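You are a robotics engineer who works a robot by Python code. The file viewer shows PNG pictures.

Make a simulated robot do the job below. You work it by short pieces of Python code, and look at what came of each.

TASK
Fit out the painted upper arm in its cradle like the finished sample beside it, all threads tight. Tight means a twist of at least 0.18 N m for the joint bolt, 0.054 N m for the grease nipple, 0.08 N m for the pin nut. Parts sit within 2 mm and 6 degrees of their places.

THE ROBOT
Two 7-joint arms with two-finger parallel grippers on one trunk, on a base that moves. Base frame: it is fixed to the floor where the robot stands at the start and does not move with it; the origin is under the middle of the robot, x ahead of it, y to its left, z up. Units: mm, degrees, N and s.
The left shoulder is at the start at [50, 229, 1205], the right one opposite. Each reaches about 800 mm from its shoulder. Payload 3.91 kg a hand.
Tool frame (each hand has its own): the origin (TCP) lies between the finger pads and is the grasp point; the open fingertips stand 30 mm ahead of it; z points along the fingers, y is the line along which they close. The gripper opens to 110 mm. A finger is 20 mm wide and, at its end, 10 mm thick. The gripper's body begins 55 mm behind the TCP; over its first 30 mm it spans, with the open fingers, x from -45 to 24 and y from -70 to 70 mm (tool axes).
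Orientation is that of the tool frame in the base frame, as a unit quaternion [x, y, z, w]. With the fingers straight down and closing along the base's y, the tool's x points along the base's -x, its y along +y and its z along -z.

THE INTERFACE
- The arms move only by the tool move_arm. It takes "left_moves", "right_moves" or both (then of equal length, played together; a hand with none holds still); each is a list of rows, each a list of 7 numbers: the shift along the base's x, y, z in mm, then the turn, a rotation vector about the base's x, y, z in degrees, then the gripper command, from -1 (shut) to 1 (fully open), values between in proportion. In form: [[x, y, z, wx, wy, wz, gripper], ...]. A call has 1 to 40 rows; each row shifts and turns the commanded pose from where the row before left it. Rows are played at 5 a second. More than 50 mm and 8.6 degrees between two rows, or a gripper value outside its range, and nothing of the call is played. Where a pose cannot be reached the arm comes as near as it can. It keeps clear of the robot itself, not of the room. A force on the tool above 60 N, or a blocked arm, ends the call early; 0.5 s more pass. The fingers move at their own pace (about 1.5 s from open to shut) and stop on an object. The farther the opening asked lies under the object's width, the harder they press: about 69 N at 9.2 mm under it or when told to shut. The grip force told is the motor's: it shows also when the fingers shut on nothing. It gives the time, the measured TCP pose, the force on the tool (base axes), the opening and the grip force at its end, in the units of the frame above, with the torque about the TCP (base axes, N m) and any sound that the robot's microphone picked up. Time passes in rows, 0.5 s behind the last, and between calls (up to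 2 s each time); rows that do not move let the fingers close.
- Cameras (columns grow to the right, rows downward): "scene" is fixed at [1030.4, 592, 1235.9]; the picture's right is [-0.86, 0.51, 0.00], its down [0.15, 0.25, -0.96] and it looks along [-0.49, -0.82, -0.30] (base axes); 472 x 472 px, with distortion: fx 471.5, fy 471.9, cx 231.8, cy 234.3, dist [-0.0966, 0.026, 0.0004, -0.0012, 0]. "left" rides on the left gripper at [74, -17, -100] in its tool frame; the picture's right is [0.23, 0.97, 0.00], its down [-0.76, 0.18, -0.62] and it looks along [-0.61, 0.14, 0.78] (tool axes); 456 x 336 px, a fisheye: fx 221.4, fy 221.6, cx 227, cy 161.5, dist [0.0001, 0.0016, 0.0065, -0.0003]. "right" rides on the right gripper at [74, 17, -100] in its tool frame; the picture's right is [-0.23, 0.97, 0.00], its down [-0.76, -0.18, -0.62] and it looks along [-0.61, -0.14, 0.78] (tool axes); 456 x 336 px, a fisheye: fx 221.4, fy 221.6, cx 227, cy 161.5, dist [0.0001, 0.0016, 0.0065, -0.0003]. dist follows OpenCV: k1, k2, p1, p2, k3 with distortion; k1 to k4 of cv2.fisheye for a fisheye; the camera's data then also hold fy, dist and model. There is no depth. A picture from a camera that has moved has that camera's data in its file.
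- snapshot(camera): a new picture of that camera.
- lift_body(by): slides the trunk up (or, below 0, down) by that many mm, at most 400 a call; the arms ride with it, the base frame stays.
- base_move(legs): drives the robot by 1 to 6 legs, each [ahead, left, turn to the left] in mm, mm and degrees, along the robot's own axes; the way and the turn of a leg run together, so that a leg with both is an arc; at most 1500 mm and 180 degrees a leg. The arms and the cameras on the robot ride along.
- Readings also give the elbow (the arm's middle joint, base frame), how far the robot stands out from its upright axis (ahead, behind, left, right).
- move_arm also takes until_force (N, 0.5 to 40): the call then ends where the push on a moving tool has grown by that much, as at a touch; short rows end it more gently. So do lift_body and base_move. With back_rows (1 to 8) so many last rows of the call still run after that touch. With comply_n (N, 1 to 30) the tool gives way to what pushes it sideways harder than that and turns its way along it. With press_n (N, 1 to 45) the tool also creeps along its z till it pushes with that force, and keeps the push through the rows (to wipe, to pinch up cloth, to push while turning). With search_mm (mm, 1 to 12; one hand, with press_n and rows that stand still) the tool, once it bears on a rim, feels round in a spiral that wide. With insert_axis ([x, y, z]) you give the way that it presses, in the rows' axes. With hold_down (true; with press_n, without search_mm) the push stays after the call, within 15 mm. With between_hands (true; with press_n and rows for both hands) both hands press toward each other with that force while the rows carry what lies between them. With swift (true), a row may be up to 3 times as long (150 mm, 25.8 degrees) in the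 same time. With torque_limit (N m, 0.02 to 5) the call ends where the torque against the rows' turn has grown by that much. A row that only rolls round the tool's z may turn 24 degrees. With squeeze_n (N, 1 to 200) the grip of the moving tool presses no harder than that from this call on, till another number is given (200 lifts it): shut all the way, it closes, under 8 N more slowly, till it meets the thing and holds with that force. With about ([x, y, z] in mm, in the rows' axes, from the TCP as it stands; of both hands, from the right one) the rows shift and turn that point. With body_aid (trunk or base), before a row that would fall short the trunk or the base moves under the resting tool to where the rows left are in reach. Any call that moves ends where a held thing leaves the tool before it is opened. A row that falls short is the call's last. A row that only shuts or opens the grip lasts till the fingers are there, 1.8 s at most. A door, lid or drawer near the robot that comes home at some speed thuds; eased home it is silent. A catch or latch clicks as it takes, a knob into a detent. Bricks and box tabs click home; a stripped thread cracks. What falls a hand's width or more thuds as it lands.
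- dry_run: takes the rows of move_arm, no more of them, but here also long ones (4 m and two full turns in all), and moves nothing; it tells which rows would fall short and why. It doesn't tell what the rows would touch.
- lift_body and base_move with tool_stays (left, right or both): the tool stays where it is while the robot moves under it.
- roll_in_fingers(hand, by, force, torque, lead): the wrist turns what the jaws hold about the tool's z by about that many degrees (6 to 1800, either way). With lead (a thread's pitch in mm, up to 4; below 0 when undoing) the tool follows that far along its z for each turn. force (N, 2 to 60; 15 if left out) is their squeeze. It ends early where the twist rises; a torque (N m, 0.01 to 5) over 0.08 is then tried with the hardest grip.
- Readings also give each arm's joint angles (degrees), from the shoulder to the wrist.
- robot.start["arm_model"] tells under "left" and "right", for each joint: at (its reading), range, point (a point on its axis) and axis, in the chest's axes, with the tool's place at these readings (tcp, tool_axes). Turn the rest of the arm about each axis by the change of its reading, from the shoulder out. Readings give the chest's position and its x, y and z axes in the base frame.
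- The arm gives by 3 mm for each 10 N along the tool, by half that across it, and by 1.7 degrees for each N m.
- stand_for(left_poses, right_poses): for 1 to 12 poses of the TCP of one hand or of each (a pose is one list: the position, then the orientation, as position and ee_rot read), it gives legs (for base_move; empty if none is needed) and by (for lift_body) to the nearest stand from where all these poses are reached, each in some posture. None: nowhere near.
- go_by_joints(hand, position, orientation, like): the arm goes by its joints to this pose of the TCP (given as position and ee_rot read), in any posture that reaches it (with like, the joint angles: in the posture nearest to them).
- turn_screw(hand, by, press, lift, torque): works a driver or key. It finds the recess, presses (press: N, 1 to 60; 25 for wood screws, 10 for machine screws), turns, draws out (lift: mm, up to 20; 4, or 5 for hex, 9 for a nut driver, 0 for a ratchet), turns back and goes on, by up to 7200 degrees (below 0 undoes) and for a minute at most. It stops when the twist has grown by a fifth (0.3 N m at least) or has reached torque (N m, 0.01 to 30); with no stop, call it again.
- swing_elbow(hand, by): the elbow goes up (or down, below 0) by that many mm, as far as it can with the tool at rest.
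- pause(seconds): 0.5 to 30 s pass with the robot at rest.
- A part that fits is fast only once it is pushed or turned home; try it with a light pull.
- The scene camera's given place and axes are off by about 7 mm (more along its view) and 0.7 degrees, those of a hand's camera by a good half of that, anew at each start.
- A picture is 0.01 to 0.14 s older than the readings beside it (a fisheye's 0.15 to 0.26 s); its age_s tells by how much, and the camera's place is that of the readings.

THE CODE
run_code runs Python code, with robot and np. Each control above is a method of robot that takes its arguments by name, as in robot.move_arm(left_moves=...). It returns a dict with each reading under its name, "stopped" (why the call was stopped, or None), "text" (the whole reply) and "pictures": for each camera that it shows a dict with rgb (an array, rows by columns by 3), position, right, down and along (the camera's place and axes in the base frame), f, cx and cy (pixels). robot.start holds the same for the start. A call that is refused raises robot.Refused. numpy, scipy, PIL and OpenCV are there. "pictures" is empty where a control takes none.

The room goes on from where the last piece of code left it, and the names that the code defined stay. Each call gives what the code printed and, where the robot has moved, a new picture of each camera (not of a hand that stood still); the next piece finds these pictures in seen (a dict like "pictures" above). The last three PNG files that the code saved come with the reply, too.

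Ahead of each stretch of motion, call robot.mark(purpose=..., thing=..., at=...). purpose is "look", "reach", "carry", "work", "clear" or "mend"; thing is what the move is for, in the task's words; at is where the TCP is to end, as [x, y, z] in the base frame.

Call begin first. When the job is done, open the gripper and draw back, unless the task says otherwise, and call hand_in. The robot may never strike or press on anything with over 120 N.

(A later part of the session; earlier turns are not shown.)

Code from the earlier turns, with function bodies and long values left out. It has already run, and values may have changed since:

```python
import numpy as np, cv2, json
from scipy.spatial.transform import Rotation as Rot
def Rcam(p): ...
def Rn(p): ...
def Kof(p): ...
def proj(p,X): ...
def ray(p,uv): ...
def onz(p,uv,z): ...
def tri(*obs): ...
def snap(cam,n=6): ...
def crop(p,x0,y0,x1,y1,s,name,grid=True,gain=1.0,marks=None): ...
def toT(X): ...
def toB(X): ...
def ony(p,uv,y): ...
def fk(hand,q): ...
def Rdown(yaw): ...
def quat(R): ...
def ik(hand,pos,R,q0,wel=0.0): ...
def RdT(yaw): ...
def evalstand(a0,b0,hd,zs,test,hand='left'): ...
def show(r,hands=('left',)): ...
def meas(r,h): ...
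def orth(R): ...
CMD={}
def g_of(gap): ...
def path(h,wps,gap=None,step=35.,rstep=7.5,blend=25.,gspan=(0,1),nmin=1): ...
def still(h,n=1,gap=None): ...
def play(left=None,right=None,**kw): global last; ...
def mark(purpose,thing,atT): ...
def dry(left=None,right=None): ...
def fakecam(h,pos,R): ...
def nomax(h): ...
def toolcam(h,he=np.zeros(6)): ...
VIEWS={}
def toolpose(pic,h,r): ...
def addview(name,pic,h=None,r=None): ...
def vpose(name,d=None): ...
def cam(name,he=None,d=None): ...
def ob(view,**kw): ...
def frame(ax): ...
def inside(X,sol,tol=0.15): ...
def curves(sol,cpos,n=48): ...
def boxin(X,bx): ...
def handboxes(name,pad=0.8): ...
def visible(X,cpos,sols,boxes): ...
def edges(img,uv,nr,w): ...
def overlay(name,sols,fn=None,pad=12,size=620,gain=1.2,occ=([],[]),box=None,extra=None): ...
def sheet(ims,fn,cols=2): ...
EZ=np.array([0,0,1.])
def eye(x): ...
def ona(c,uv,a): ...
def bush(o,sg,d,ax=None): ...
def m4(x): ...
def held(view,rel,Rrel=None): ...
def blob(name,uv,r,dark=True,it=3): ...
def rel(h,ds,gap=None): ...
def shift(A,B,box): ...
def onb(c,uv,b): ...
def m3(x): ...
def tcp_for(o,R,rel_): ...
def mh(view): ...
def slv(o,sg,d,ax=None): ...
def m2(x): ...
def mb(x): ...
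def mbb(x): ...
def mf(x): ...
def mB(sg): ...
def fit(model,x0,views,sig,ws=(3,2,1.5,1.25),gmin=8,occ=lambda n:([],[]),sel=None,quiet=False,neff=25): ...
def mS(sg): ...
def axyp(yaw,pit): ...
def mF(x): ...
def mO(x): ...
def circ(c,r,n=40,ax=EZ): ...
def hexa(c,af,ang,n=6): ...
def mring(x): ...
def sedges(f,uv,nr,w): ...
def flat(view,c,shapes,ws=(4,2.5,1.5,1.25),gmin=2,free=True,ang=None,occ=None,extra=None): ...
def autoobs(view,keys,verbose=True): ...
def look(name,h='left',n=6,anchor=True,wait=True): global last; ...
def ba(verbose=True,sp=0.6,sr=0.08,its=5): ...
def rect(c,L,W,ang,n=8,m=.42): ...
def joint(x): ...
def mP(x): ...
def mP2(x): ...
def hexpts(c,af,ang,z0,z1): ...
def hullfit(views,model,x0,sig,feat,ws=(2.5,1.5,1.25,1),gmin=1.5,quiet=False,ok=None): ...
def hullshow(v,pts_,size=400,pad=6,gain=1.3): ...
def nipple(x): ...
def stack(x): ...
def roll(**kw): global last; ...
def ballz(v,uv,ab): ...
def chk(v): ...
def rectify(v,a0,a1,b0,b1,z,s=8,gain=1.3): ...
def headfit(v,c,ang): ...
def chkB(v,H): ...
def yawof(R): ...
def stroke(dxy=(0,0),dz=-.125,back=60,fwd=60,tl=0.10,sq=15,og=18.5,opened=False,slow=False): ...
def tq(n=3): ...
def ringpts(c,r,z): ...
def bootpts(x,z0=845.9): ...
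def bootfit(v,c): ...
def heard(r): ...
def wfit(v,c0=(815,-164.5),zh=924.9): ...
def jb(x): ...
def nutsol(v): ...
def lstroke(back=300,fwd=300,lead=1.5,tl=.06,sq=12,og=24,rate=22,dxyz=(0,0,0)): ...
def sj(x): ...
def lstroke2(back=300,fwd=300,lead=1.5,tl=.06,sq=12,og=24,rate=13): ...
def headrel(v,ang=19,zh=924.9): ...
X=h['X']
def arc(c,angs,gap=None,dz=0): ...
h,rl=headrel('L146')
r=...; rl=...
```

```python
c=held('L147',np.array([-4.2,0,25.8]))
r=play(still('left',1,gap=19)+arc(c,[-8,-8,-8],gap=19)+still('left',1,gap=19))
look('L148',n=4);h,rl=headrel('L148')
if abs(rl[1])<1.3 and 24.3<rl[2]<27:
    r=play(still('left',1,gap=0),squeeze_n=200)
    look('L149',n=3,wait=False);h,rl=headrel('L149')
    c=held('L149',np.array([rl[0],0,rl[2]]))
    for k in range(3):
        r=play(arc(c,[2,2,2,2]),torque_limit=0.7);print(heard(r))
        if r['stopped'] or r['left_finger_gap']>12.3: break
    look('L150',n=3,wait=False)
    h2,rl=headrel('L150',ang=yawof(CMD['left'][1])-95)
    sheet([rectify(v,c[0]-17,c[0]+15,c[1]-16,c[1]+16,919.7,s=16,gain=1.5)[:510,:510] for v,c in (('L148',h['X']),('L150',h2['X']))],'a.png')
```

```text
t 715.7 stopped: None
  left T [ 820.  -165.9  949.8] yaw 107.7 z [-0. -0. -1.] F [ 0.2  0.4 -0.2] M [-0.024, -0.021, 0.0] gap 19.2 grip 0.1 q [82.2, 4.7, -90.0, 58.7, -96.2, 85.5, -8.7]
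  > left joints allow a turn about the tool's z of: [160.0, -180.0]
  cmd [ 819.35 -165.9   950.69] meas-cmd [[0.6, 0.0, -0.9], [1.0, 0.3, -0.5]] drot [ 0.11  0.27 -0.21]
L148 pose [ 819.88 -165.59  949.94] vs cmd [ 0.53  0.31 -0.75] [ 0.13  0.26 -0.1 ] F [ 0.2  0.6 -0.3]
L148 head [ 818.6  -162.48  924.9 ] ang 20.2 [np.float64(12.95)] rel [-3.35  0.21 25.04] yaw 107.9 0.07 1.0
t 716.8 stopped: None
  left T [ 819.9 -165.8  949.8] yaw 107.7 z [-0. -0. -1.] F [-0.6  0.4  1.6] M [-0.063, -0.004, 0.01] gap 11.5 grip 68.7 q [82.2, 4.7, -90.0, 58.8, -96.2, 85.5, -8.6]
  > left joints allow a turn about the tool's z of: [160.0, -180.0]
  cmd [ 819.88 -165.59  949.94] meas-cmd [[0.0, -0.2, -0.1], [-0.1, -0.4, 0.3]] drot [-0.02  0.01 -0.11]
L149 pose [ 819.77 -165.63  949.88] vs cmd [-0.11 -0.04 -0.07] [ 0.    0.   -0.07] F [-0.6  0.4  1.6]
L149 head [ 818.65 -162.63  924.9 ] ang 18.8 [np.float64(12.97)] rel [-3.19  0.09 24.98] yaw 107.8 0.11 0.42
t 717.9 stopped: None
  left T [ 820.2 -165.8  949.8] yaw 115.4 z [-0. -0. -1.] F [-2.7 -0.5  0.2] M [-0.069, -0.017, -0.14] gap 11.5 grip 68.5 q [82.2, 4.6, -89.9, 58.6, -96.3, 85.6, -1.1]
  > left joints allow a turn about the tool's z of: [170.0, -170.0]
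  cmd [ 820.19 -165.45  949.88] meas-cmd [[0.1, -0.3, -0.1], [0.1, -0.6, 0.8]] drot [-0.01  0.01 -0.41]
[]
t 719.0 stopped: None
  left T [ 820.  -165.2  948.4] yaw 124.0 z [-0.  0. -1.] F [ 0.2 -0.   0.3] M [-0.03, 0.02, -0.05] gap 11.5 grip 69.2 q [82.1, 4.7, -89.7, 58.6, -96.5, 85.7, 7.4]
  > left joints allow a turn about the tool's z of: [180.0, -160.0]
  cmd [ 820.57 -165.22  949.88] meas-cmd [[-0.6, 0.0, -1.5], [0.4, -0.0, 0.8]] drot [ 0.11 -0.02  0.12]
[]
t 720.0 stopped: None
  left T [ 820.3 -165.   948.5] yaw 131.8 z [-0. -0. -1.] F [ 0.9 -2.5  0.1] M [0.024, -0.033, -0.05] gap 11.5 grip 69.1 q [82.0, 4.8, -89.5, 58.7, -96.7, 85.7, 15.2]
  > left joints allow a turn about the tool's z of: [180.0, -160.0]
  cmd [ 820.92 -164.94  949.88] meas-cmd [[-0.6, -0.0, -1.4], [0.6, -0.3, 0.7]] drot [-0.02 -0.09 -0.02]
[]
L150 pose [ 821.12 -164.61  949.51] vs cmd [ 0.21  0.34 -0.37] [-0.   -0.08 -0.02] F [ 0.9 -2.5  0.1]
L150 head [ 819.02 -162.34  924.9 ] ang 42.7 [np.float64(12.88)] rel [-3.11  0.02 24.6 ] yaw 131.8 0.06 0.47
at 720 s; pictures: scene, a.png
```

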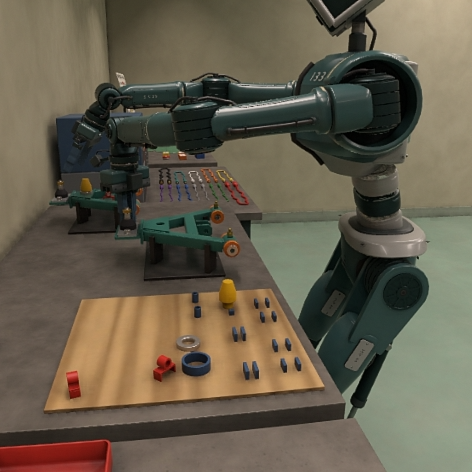

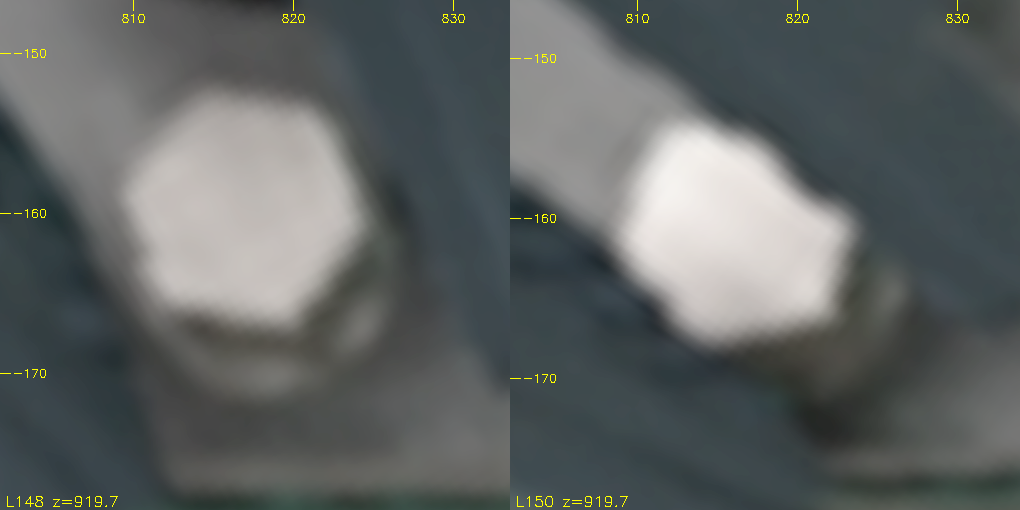

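```python
mark('mend','tighten the right joint bolt again',[819.7,-165.6,950])
c=held('L150',np.array([-3.15,0,24.8]))
r=play(arc(c,[-3,-3,-2]),torque_limit=0.2)
m0=r['left_ft_torque'][2]
if not r['stopped']:
    r=play(arc(c,[-1.5]*20),torque_limit=float(np.clip(0.24-m0,.18,.27)))
    print(heard(r))
look('L151',n=3,wait=False)
h2,rl=headrel('L151',ang=yawof(CMD['left'][1])-90)
print([robot.pause(seconds=0.5)['left_ft_torque'][2] for i in range(2)])
```

```text
t 720.8 stopped: None
  left T [ 820.  -165.2  948.4] yaw 124.4 z [-0.  0. -1.] F [-0.8 -1.   0.7] M [0.022, -0.002, 0.12] gap 11.5 grip 68.9 q [82.1, 4.7, -89.7, 58.6, -96.5, 85.6, 7.7]
  > left joints allow a turn about the tool's z of: [180.0, -160.0]
  cmd [ 820.78 -164.88  949.51] meas-cmd [[-0.8, -0.3, -1.1], [0.3, -0.6, 1.2]] drot [ 0.11 -0.02  0.53]
t 726.4 stopped: stopped in row 15 (left hand): the torque grew by the amount asked; the commanded pose is now the measured one
  left T [ 818.7 -165.6  948.9] yaw 102.7 z [ 0. -0. -1.] F [ 0.6 -0.9 -0.2] M [-0.008, 0.019, -0.02] gap 11.5 grip 68.8 q [82.4, 4.8, -90.4, 59.1, -96.2, 85.3, -13.4]
  > left joints allow a turn about the tool's z of: [150.0, -190.0]
  > stopped in row 15 (left hand): the torque grew by the amount asked; the commanded pose is now the measured one
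  cmd [ 819.25 -165.42  949.51] meas-cmd [[-0.6, -0.2, -0.6], [0.8, 0.0, 0.8]] drot [-0.05 -0.24  8.85]
  re-anchored [ 819.36 -165.53  949.58]
[]
L151 pose [ 819.69 -164.95  949.75] vs cmd [0.33 0.58 0.17] [ 0.05 -0.25  8.84] F [ 0.6 -0.9 -0.2]
L151 head [ 818.88 -161.8   924.9 ] ang 14.7 [np.float64(12.9)] rel [-3.25  0.15 24.85] yaw 102.7 0.05 0.44
[-0.02, -0.01]
at 727 s; pictures: scene, left
```

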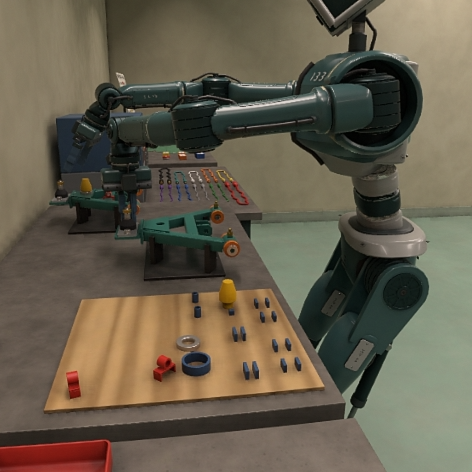

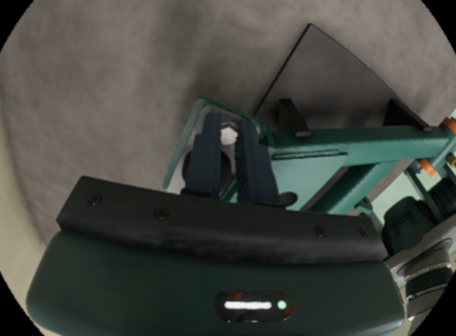

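```python
p=CMD['left'][0]
mark('clear','right joint bolt',p+[0,0,16])
r=play(still('left',1,gap=22)+rel('left',[(0,0,5),(0,0,11)],gap=22))
look('L152')
h,rl=headrel('L152',ang=14.7)
X=h['X'];im=rectify('L152',X[0]-17,X[0]+15,X[1]-16,X[1]+16,919.7,s=16,gain=1.4)[:510,:510]
sheet([im,overlay('L152',[circ((X[0],X[1],919.7),8),hexa(X,13,h['ang'])],size=510,pad=8,gain=1.4)],'a.png')
```

```text
t 728.7 stopped: None
  left T [ 820.4 -166.2  965.4] yaw 102.8 z [ 0. -0. -1.] F [ 0.6 -0.6  0.4] M [0.008, -0.019, 0.01] gap 22.4 grip 0.1 q [83.8, 4.9, -89.7, 59.6, -95.4, 86.7, -13.0]
  > left joints allow a turn about the tool's z of: [150.0, -180.0]
  cmd [ 819.69 -164.95  965.75] meas-cmd [[0.7, -1.3, -0.4], [0.5, -1.5, 0.1]] drot [-0.1   0.    0.11]
L152 pose [ 819.73 -166.67  965.92] vs cmd [ 0.04 -1.72  0.16] [-0.09 -0.01  0.14] F [ 0.  -0.3 -0.5]
L152 head [ 818.8  -162.65  924.9 ] ang 12.5 [np.float64(12.87)] rel [-4.18  0.09 41.01] yaw 102.8 0.06 0.97
at 729 s; pictures: scene, left, a.png
```

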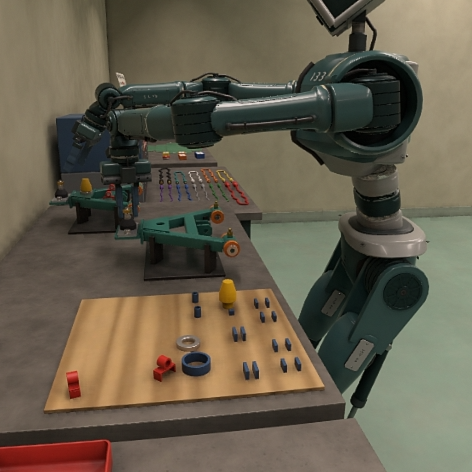

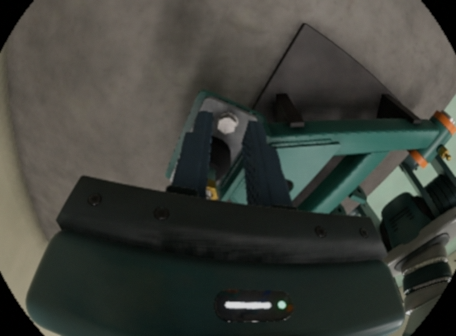

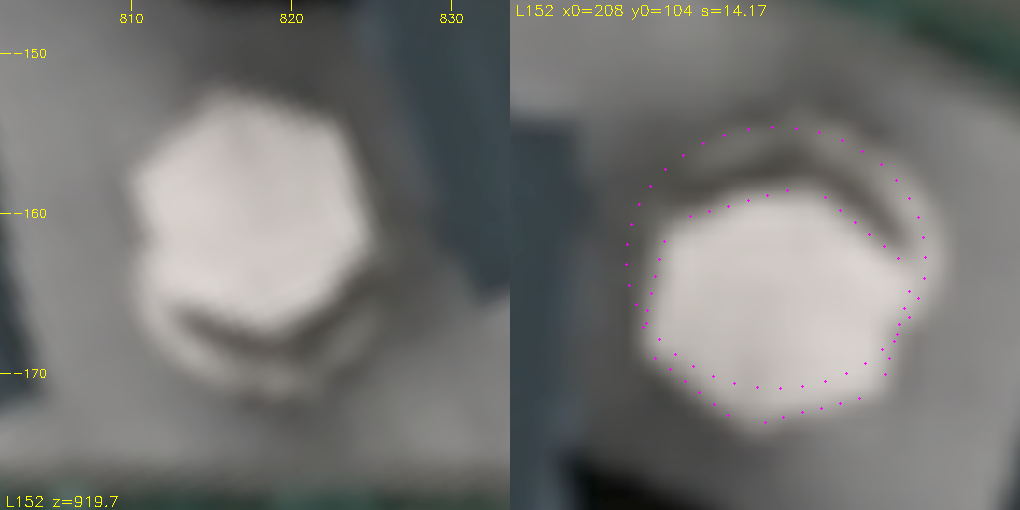

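```python
RG=np.array([706.3,287.4,853.3]);R=RdT(90)
rows=path('left',[((778,-162,980),None),((750,-60,985),RdT(98)),((709,265,930),R),((RG[0],RG[1],912),R),((RG[0],RG[1],893),R)],gap=52,gspan=(.4,.8),blend=16)
t=dry(rows)
if 'every row' in t:
    mark('reach','steel ring of the bump stop',RG+[0,0,24])
    play(rows,squeeze_n=25)
    look('L153')
    s=flat('L153',RG,[('c',18.5,'grey'),('c',10.6,'nogrey')]);print(s['X'],s['size'],s['err'],s['frac'])
    P_,R_=vpose('L153');print('rel',R_.T@(s['X']-P_))
    overlay('L153',s['mod']+[circ(s['X']-[0,0,7.5],18.8)],'a.png',size=700,pad=12)
```

```text
17 rows; every row is in reach
t 733.1 stopped: None
  left T [704.2 288.9 895. ] yaw 90.3 z [ 0.01 -0.   -1.  ] F [ 0.3  0.1 -0.4] M [-0.02, -0.03, -0.03] gap 52.2 grip 0.0 q [70.3, 84.3, -92.0, 108.1, -98.9, 69.9, -55.0]
  > left joints allow a turn about the tool's z of: [110.0, -220.0]
  cmd [706.3 287.4 893. ] meas-cmd [[-2.1, 1.5, 2.0], [-1.8, 0.4, 3.0]] drot [-0.19 -0.29  0.34]
L153 pose [704.37 288.43 895.7 ] vs cmd [-1.93  1.03  2.7 ] [-0.17 -0.16  0.36] F [-0.  -0.2  0.2]
[706.68 287.58 853.3 ] [np.float64(19.06), np.float64(11.13)] 0.07981842390338244 1.0
rel [ 0.74 -2.19 42.41]
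at 734 s; pictures: scene, left, a.png
```

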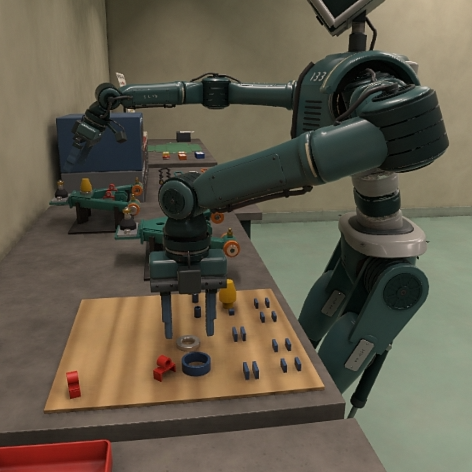

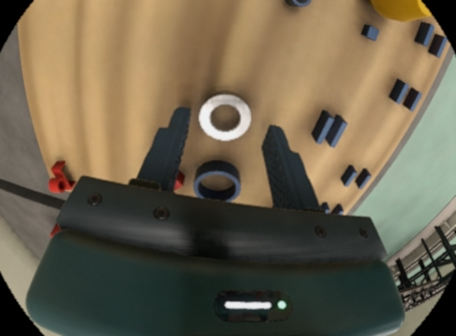

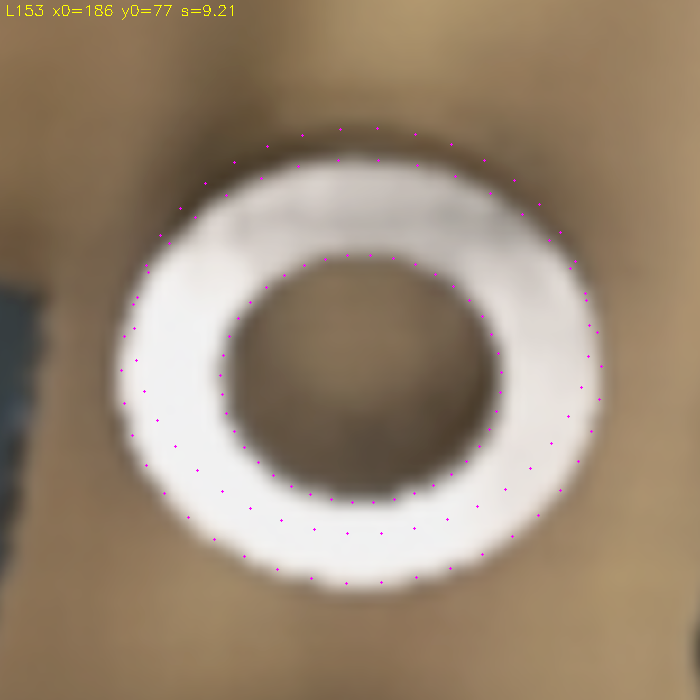

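```python
w=np.degrees(Rot.from_matrix(RdT(90)@CMD['left'][1].T).as_rotvec())
r=play(rel('left',[(1.7,-.7,-11,*w),(0,0,-5.5),(0,0,-1.8)]))
look('L154')
s=flat('L154',RG,[('c',19,'grey'),('c',11,'nogrey')]);P_,R_=vpose('L154');rl=R_.T@(s['X']-P_);print('rel',rl,s['size'])
if abs(rl[0])<2.5 and P_[2]<879.2:
    r=play(still('left',1,gap=0),squeeze_n=18)
    look('L155',wait=False)
    s=flat('L155',s['X'],[('c',19,'grey'),('c',11,'nogrey')]);P_,R_=vpose('L155');relR=R_.T@(s['X']-P_);print('rel',relR,s['size'],s['err'])
    overlay('L155',s['mod'],'a.png',size=600,pad=16)
```

```text
t 734.3 stopped: None
  left T [706.4 286.5 876.1] yaw 89.8 z [-0.01 -0.   -1.  ] F [-1.2 -1.6  1.9] M [-0.026, -0.043, -0.05] gap 52.1 grip 0.1 q [68.3, 82.3, -92.9, 105.8, -99.7, 67.6, -55.4]
  > left joints allow a turn about the tool's z of: [110.0, -220.0]
  cmd [706.07 287.73 877.4 ] meas-cmd [[0.4, -1.3, -1.3], [0.3, -1.0, -0.5]] drot [-0.06  0.32 -0.23]
L154 pose [706.48 286.85 876.42] vs cmd [ 0.41 -0.88 -0.98] [ 0.29  0.16 -0.37] F [-3.5 -0.5  4.1]
rel [-0.74  0.09 23.13] [np.float64(19.08), np.float64(11.2)]
t 736.2 stopped: None
  left T [706.9 287.9 876.3] yaw 89.6 z [-0.  0. -1.] F [-0.7 -0.6  3.6] M [-0.012, 0.082, -0.01] gap 37.1 grip 16.1 q [68.3, 82.4, -92.9, 106.0, -100.1, 67.5, -55.4]
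  > left joints allow a turn about the tool's z of: [110.0, -220.0]
  cmd [706.48 286.85 876.42] meas-cmd [[0.4, 1.1, -0.1], [0.3, 0.3, 0.5]] drot [-0.13 -0.13 -0.02]
L155 pose [707.36 287.69 876.72] vs cmd [0.88 0.83 0.3 ] [-0.19 -0.16 -0.03] F [-0.7 -0.6  3.6]
rel [-0.15  0.22 23.43] [np.float64(19.14), np.float64(11.2)] 0.08566157741396661
at 736 s; pictures: scene, left, a.png
```

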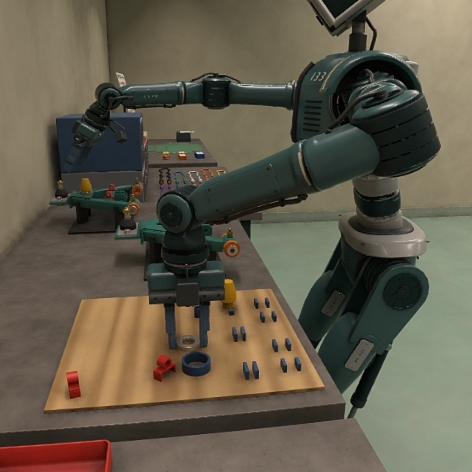

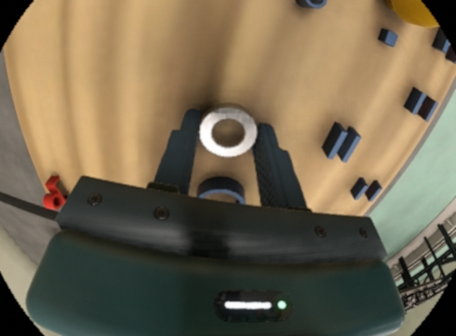

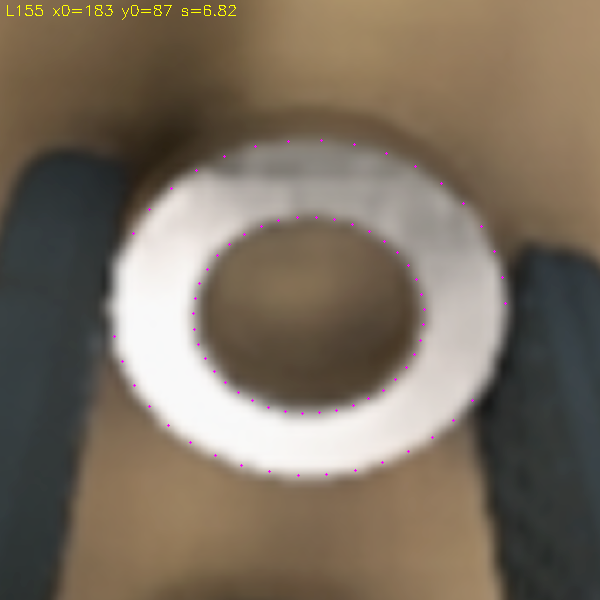

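```python
relR=np.array([-.3,.15,23.0]);BH=np.array([744.5,-128.2,926.3]);R=RdT(90)
tp=tcp_for(BH+[0,0,7],R,relR);print(tp)
p=CMD['left'][0]
rows=path('left',[(p+[0,0,28],None),((728,60,980),R),((tp[0],tp[1]+8,982),R),((tp[0],tp[1],tp[2]+11),R)],step=33,blend=16)
t=dry(rows)
if 'every row' in t:
    mark('carry','steel ring onto the bump-stop hole',tp)
    play(rows)
    look('L156')
    def ringchk(v):
        s=flat(v,held(v,relR),[('c',19,'grey'),('c',11.1,'nogrey')],ws=(2.5,1.5,1.25));P_,R_=vpose(v);print('rel',(R_.T@(s['X']-P_)).round(2),s['size'],round(s['err'],2),'ring',s['X'].round(2))
        return s
    s=ringchk('L156')
    overlay('L156',s['mod']+[circ(BH,9.7)],'a.png',size=800,pad=25)
```

```text
[ 744.65 -128.5   956.3 ]
16 rows; every row is in reach
t 739.9 stopped: None
  left T [ 744.3 -127.5  967. ] yaw 90.0 z [-0. -0. -1.] F [-0.4  0.3 -0.4] M [-0.009, -0.004, 0.01] gap 37.1 grip 16.7 q [83.2, 17.7, -90.3, 88.1, -96.4, 87.4, -10.1]
  > left joints allow a turn about the tool's z of: [160.0, -180.0]
  cmd [ 744.65 -128.5   967.3 ] meas-cmd [[-0.4, 1.0, -0.3], [0.5, 0.2, -0.1]] drot [-0.03  0.16  0.03]
L156 pose [ 744.   -127.73  966.46] vs cmd [-0.65  0.77 -0.84] [-0.1   0.06 -0.04] F [-0.1  0.1 -0.2]
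rel [ 0.06  0.05 23.  ] [np.float64(19.01), np.float64(10.96)] 0.27 ring [ 743.92 -127.83  943.46]
at 740 s; pictures: scene, left, a.png
```

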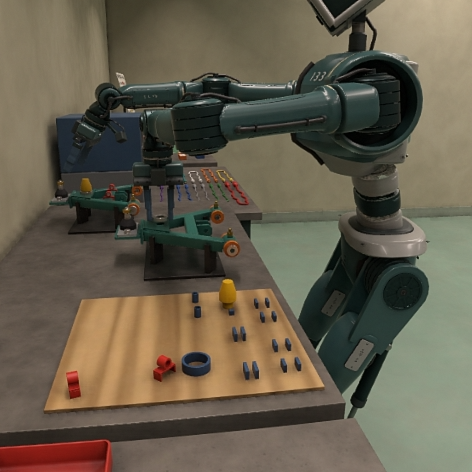

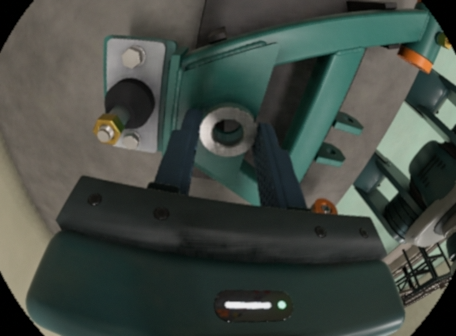

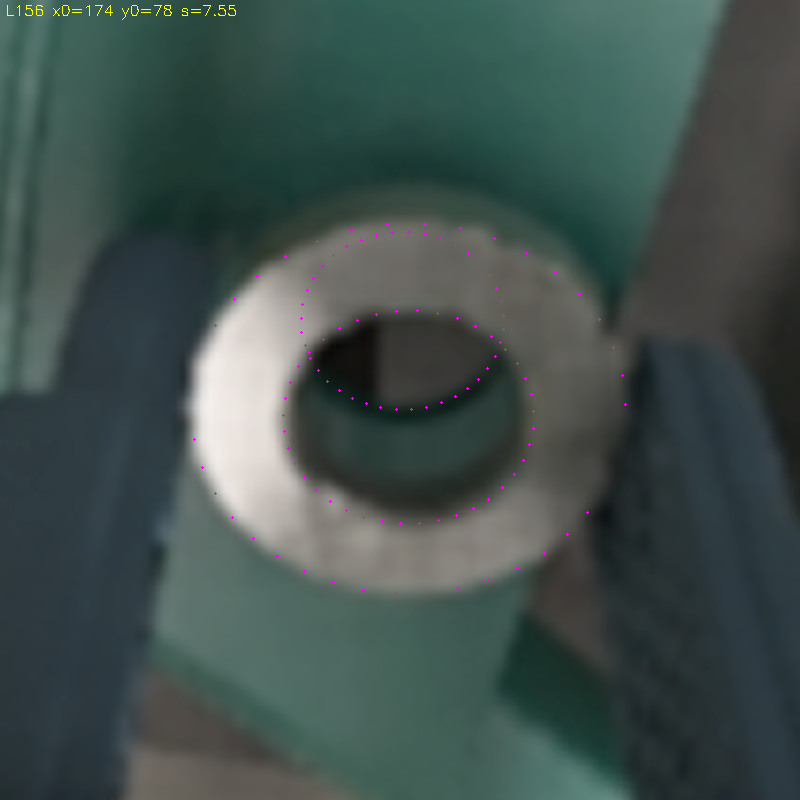

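```python
def jfit(v):
    return fit(lambda x:sj(list(x)+[38.3]),[818.2,-128.3,918.1,89.8],[v],[3,3,.3,.5],gmin=5)
x=jfit('L156')
ring=held('L156',np.array([-.1,.1,30]));H=np.array([x[0]-73.8,x[1]+.1,926.3]);d=H-ring;print(ring,H,d)
r=play(rel('left',[(d[0],d[1],-5),(0,0,-2.8)]))
look('L157');x=jfit('L157');ring=held('L157',np.array([-.1,.1,30]));H=np.array([x[0]-73.8,x[1]+.1,926.3]);d=H-ring;print(ring,H,d)
s=ringchk('L157')
sheet([overlay('L157',s['mod']+[circ(H,10.5)],size=600,pad=12,gain=1.6),overlay('L157',sj(list(x)+[38.3]),size=600,pad=6)],'a.png')
```

```text
fit [ 819.   -127.37  918.11   89.78] sd [0.13 0.16 0.24 0.36] n {'L156': 281} med px 0.27
[ 743.86 -127.68  936.46] [ 745.2  -127.27  926.3 ] [  1.34   0.41 -10.16]
t 741.2 stopped: None
  left T [ 745.3 -127.3  956.3] yaw 90.0 z [-0. -0. -1.] F [-0.2  0.3 -0.1] M [-0.03, 0.02, 0.0] gap 37.1 grip 16.8 q [82.3, 17.6, -90.8, 87.5, -97.1, 86.5, -10.5]
  > left joints allow a turn about the tool's z of: [160.0, -180.0]
  cmd [ 745.34 -127.31  958.66] meas-cmd [[-0.1, -0.0, -2.4], [0.8, -0.8, -1.1]] drot [-0.1   0.06  0.03]
L157 pose [ 745.43 -127.58  956.69] vs cmd [ 0.1  -0.26 -1.96] [-0.12  0.09 -0.  ] F [ 0.4 -0.7 -0.2]
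fit [ 818.91 -127.51  918.     89.84] sd [0.13 0.16 0.22 0.35] n {'L157': 283} med px 0.24
[ 745.29 -127.54  926.69] [ 745.11 -127.41  926.3 ] [-0.18  0.13 -0.39]
rel [ 0.13  0.03 23.  ] [np.float64(19.03), np.float64(10.92)] 0.22 ring [ 745.37 -127.76  933.69]
at 742 s; pictures: scene, left, a.png
```

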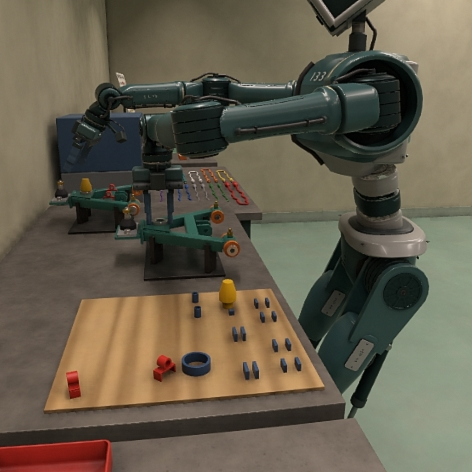

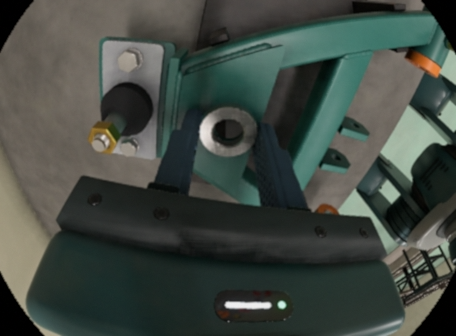

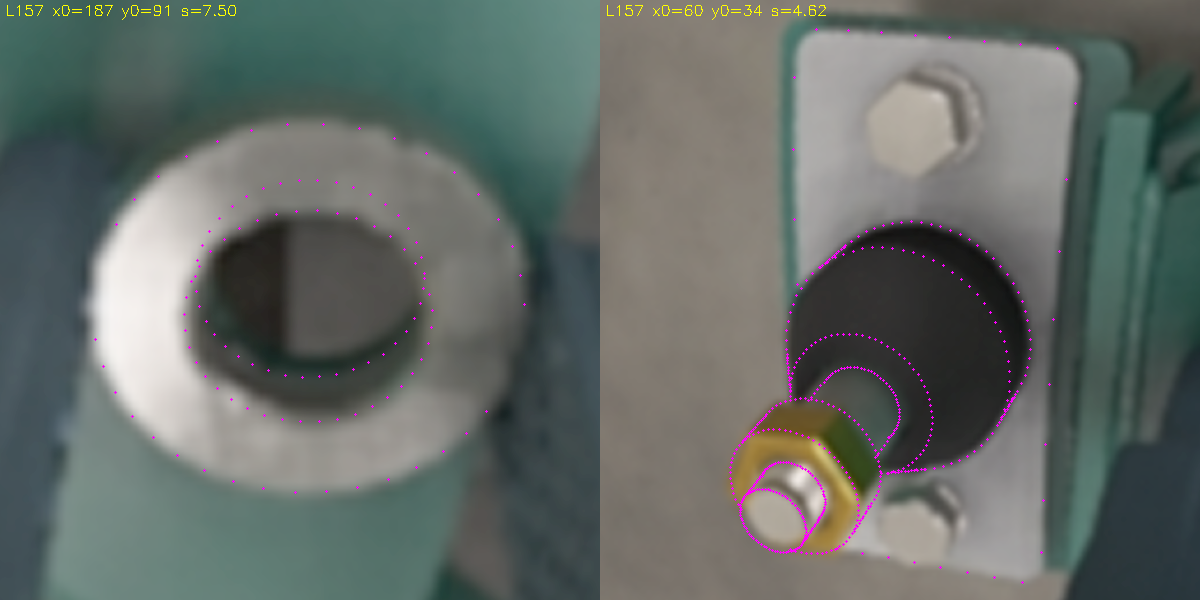

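```python
r=play(rel('left',[(0,0,-.7)]),until_force=1.5)
p=CMD['left'][0]
mark('clear','steel ring',p+[0,0,18])
r=play(still('left',1,gap=45)+rel('left',[(0,0,5),(0,0,13)],gap=45))
look('L158');x=jfit('L158');H=np.array([x[0]-73.8,x[1]+.1,926.3])
s=flat('L158',H+[0,0,7],[('c',19,'grey'),('c',11.1,'nogrey')],ws=(2.5,1.5,1.25));print(s['X'],s['size'],s['err'],'ring-hole',s['X']-H)
overlay('L158',s['mod']+[circ(H,10.5)],'a.png',size=600,pad=12,gain=1.5)
# bump stop shape from the stored pictures
sheet([overlay(v,[circ((626.2,163.3,897.5),9.5),circ((626.2,163.3,845.7),10)],size=400,pad=14) for v in ['L67','L70','L91','L97','L129','L131']],'b.png',3)
crop(VIEWS['S115']['pic'],208,272,248,322,16,'c.png')
```

```text
t 742.7 stopped: stopped in row 1 (left hand): the force on the tool changed by as much as was asked; the commanded pose now lies on the row's line, as far along as the tool got
  left T [ 745.  -127.3  956.2] yaw 90.0 z [-0. -0. -1.] F [-0.2 -0.2  0.9] M [0.019, 0.008, 0.0] gap 37.1 grip 16.6 q [82.3, 17.6, -90.8, 87.6, -97.2, 86.5, -10.5]
  > left joints allow a turn about the tool's z of: [160.0, -180.0]
  > stopped in row 1 (left hand): the force on the tool changed by as much as was asked; the commanded pose now lies on the row's line, as far along as the tool got
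  cmd [ 745.43 -127.58  955.99] meas-cmd [[-0.4, 0.2, 0.2], [0.6, -0.7, 1.6]] drot [-0.1   0.06  0.03]
  re-anchored [ 745.52 -127.79  956.91]
t 744.0 stopped: None
  left T [ 745.5 -127.5  974.5] yaw 90.0 z [-0. -0. -1.] F [0.3 0.6 0.2] M [0.013, -0.005, -0.01] gap 45.2 grip 0.1 q [83.9, 17.9, -89.7, 88.3, -95.8, 88.1, -10.3]
  > left joints allow a turn about the tool's z of: [160.0, -180.0]
  cmd [ 745.52 -127.79  974.91] meas-cmd [[0.0, 0.3, -0.4], [0.7, 0.1, 0.7]] drot [-0.1   0.06  0.03]
L158 pose [ 745.94 -127.01  974.34] vs cmd [ 0.42  0.78 -0.56] [-0.09  0.02 -0.02] F [ 0.7 -0.4 -0.1]
fit [ 819.24 -127.6   918.1    89.76] sd [0.13 0.16 0.25 0.38] n {'L158': 268} med px 0.26
[ 745.78 -127.75  933.3 ] [np.float64(19.02), np.float64(10.78)] 0.23908824436328788 ring-hole [ 0.34 -0.24  7.  ]
at 745 s; pictures: scene, left, a.png, b.png, c.png
```

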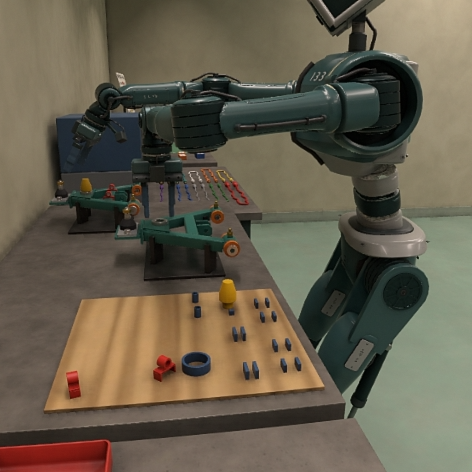

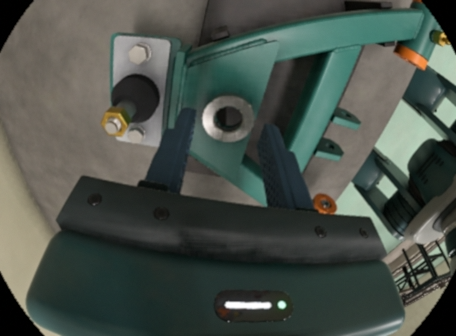

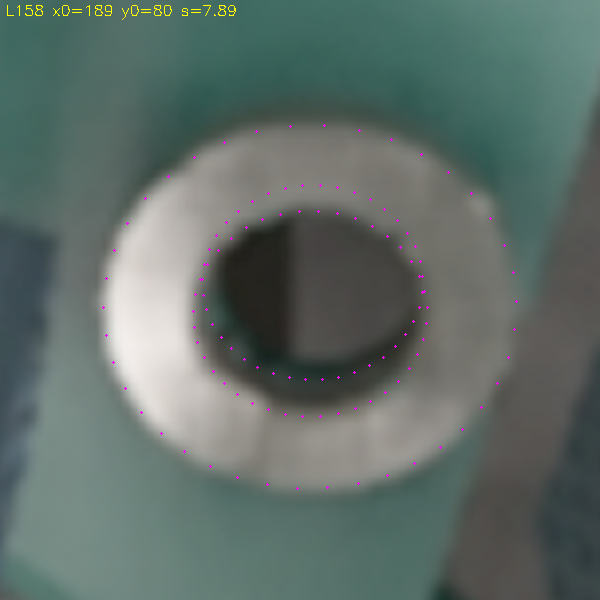

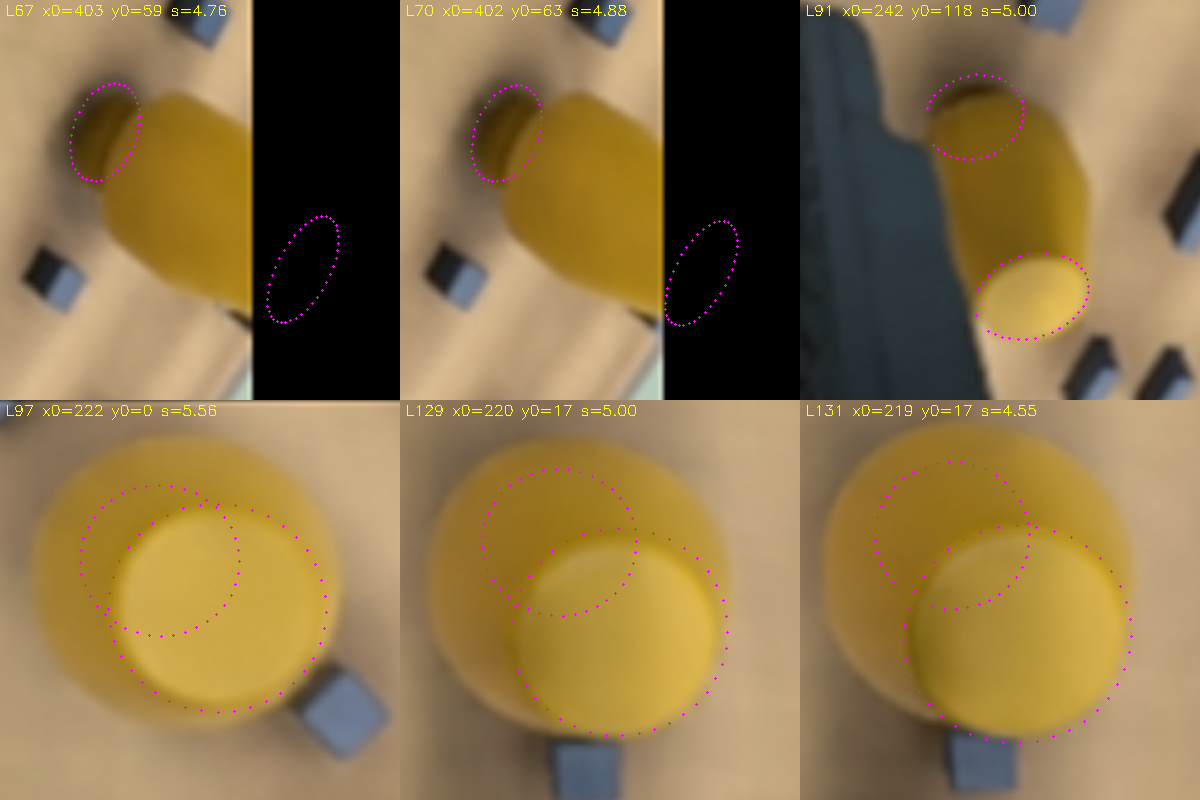

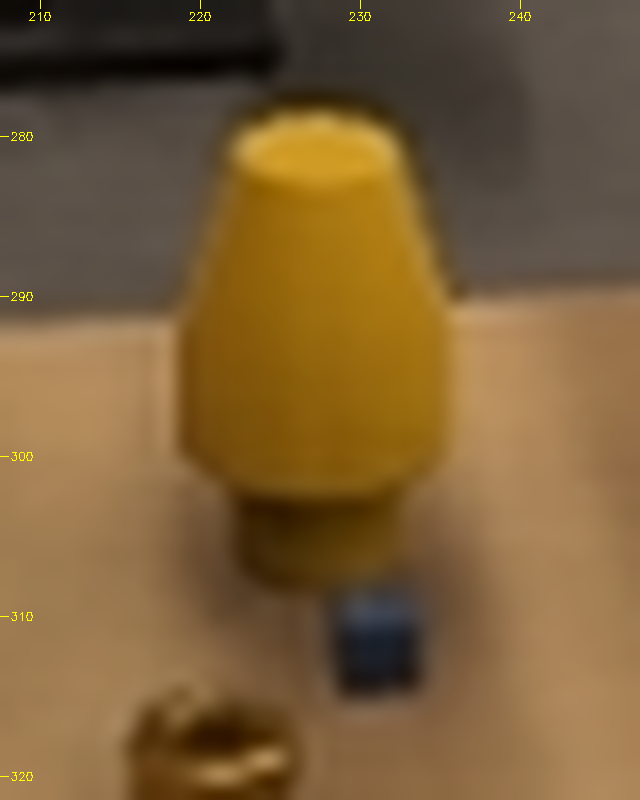

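```python
def bump(x):
    a,b,rs,hs,Rb,hb,Rt,ht=x[:8]
    return [(np.array([a,b,845.9]),EZ,[(0,rs),(hs,rs),(hs,Rb),(hb,Rb),(ht,Rt)],[])]
vs=['L67','L70','L91','L97','L129','L131']
xp=fit(bump,[626.2,163.3,10,14,15.5,29,9,51.5],vs,[2,2,1,3,1,4,1,1.5],gmin=4)
sheet([overlay(v,bump(xp),size=400,pad=8) for v in vs],'a.png',3)
xq=fit(lambda x:bump([x[0],x[1]]+list(xp[2:])),xp[:2],['S115'],[5,5],gmin=4)
overlay('S115',bump(list(xq)+list(xp[2:])),'b.png',size=600,pad=6);
```

```text
fit [626.29 163.77   9.23  15.99  16.09  27.66   8.93  52.03] sd [0.04 0.05 0.12 0.15 0.05 0.28 0.05 0.16] n {'L67': 74, 'L70': 96, 'L91': 97, 'L97': 108, 'L129': 89, 'L131': 99} med px 0.36
fit [626.5  163.23] sd [0.18 0.47] n {'S115': 179} med px 0.19
at 745 s; pictures: a.png, b.png
```

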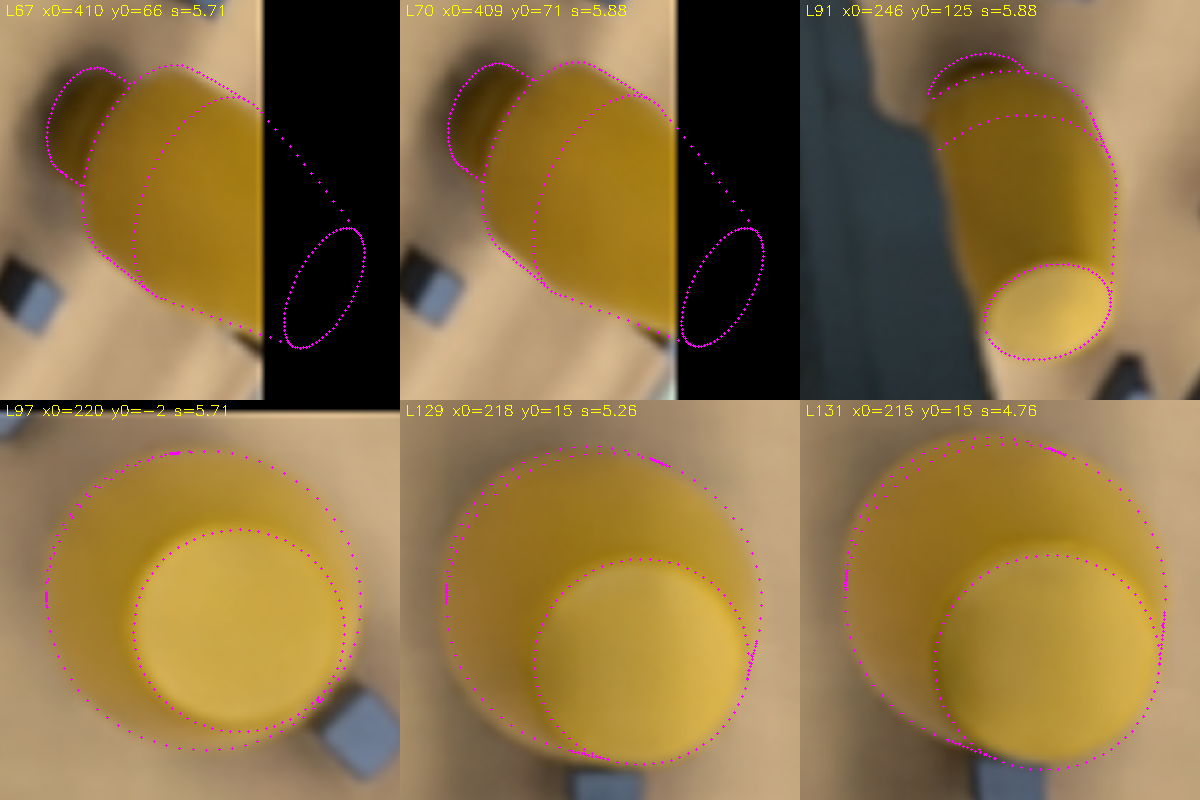

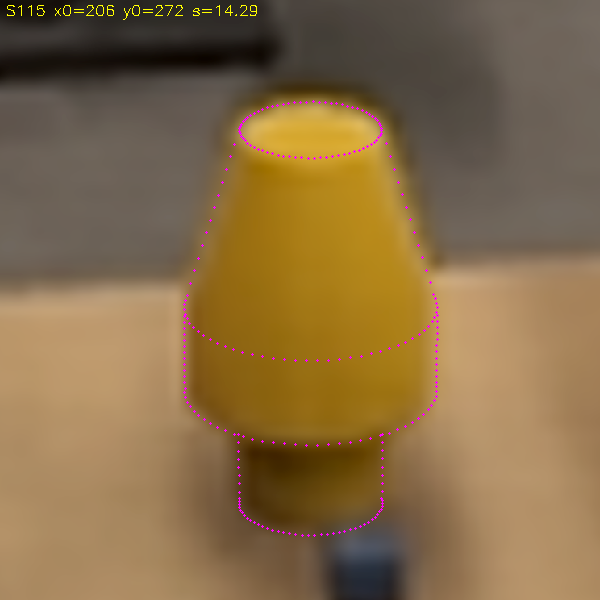

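```python
BS=np.array([626.3,163.5,845.9]);R=RdT(90)
rows=path('left',[((738,-105,984),None),((634,148,962),R),((BS[0],BS[1],944),R),((BS[0],BS[1],914),R)],gap=48,gspan=(.2,.6),blend=14)
t=dry(rows)
if 'every row' in t:
    mark('reach','bump stop',BS+[0,0,48])
    play(rows,squeeze_n=45)
    look('L159')
    def bfit(v,c,sz=.3):
        x=fit(lambda x:[(np.array(x[:3]),EZ,bump(xp)[0][2],[])],c,[v],[3,3,sz],gmin=4);P_,R_=vpose(v);rl=R_.T@(x-P_);print('rel',rl.round(2))
        overlay(v,[(x,EZ,bump(xp)[0][2],[])],'a.png',size=700,pad=14);return x,rl
    x,rl=bfit('L159',BS)
```

```text
12 rows; every row is in reach
t 747.4 stopped: None
  left T [627.8 161.9 916.2] yaw 90.0 z [-0. -0. -1.] F [ 0.4 -0.1 -0.6] M [-0.004, 0.009, 0.0] gap 48.1 grip 0.0 q [72.0, 77.8, -93.9, 132.3, -107.4, 76.8, -24.1]
  > left joints allow a turn about the tool's z of: [150.0, -190.0]
  cmd [626.3 163.5 914. ] meas-cmd [[1.5, -1.6, 2.2], [1.8, -2.7, 3.2]] drot [-0.13  0.22  0.03]
L159 pose [627.61 161.7  916.71] vs cmd [ 1.31 -1.8   2.71] [-0.14  0.14  0.02] F [-0.2 -0.5  0.7]
fit [626.29 163.74 845.79] sd [0.08 0.19 0.27] n {'L159': 127} med px 0.31
rel [-2.21  1.13 70.92]
at 748 s; pictures: scene, left, a.png
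```

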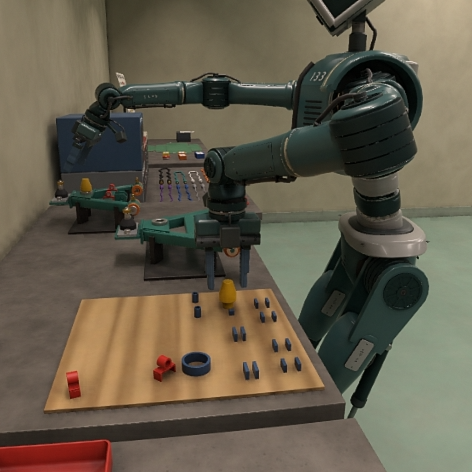

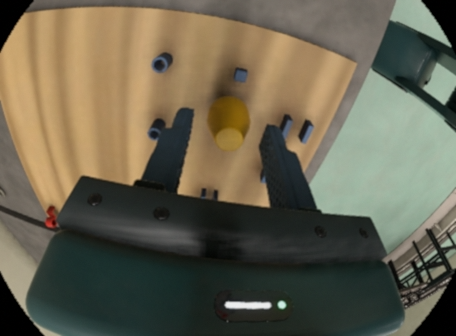

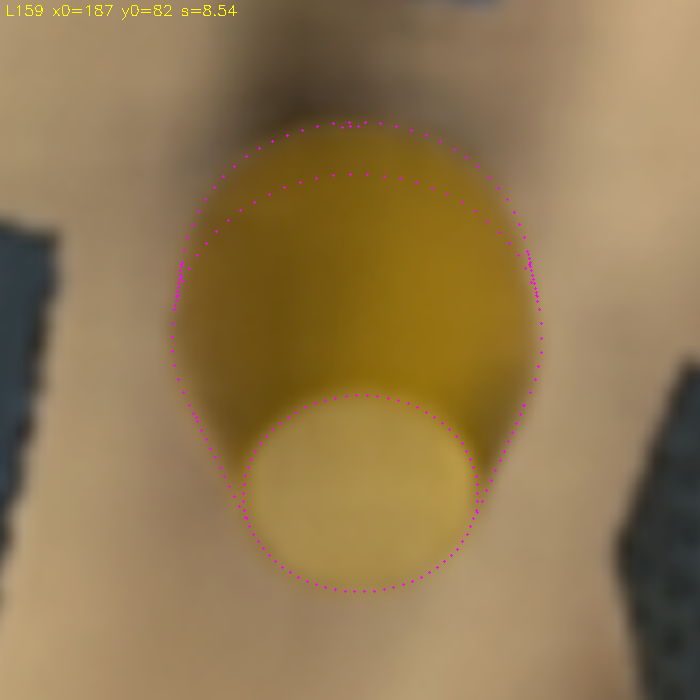

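```python
r=play(rel('left',[(-1.0,1.7,-13),(0,0,-7),(0,0,-2.2)]))
look('L160');x,rl=bfit('L160',[626.3,163.7,845.9])
if abs(rl[0])<2 and abs(rl[1])<2 and 46.3<rl[2]<50.5:
    r=play(still('left',1,gap=0),squeeze_n=45)
    look('L161',wait=False);x,relS=bfit('L161',x)
```

```text
t 748.7 stopped: None
  left T [626.  163.1 893.2] yaw 89.9 z [-0. -0. -1.] F [ 0.1 -0.2  0.1] M [-0.022, 0.002, 0.01] gap 48.1 grip 0.1 q [69.0, 77.0, -95.6, 130.7, -111.1, 73.6, -23.8]
  > left joints allow a turn about the tool's z of: [150.0, -190.0]
  cmd [626.61 163.4  894.51] meas-cmd [[-0.6, -0.3, -1.3], [0.0, -0.6, -0.6]] drot [-0.19  0.13 -0.07]
L160 pose [626.11 163.92 893.53] vs cmd [-0.49  0.51 -0.98] [-0.11  0.13 -0.  ] F [-0.   0.3  0.1]
fit [626.52 164.12 845.86] sd [0.07 0.18 0.23] n {'L160': 135} med px 0.19
rel [-0.3  -0.51 47.67]
t 750.4 stopped: None
  left T [625.8 163.3 893.4] yaw 89.9 z [-0. -0. -1.] F [ 0.  -0.3 -0.2] M [-0.03, 0.02, -0.02] gap 30.3 grip 39.8 q [69.0, 77.1, -95.6, 130.8, -111.0, 73.7, -23.8]
  > left joints allow a turn about the tool's z of: [150.0, -190.0]
  cmd [626.11 163.92 893.53] meas-cmd [[-0.3, -0.7, -0.1], [-0.3, -0.7, 0.7]] drot [-0.03  0.16 -0.07]
L161 pose [625.98 163.93 893.53] vs cmd [-0.13  0.01 -0.  ] [-0.13  0.16 -0.03] F [ 0.  -0.3 -0.2]
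fit [625.77 163.91 845.97] sd [0.08 0.18 0.23] n {'L161': 91} med px 0.18
rel [-0.09  0.08 47.55]
at 750 s; pictures: scene, left, a.png
```

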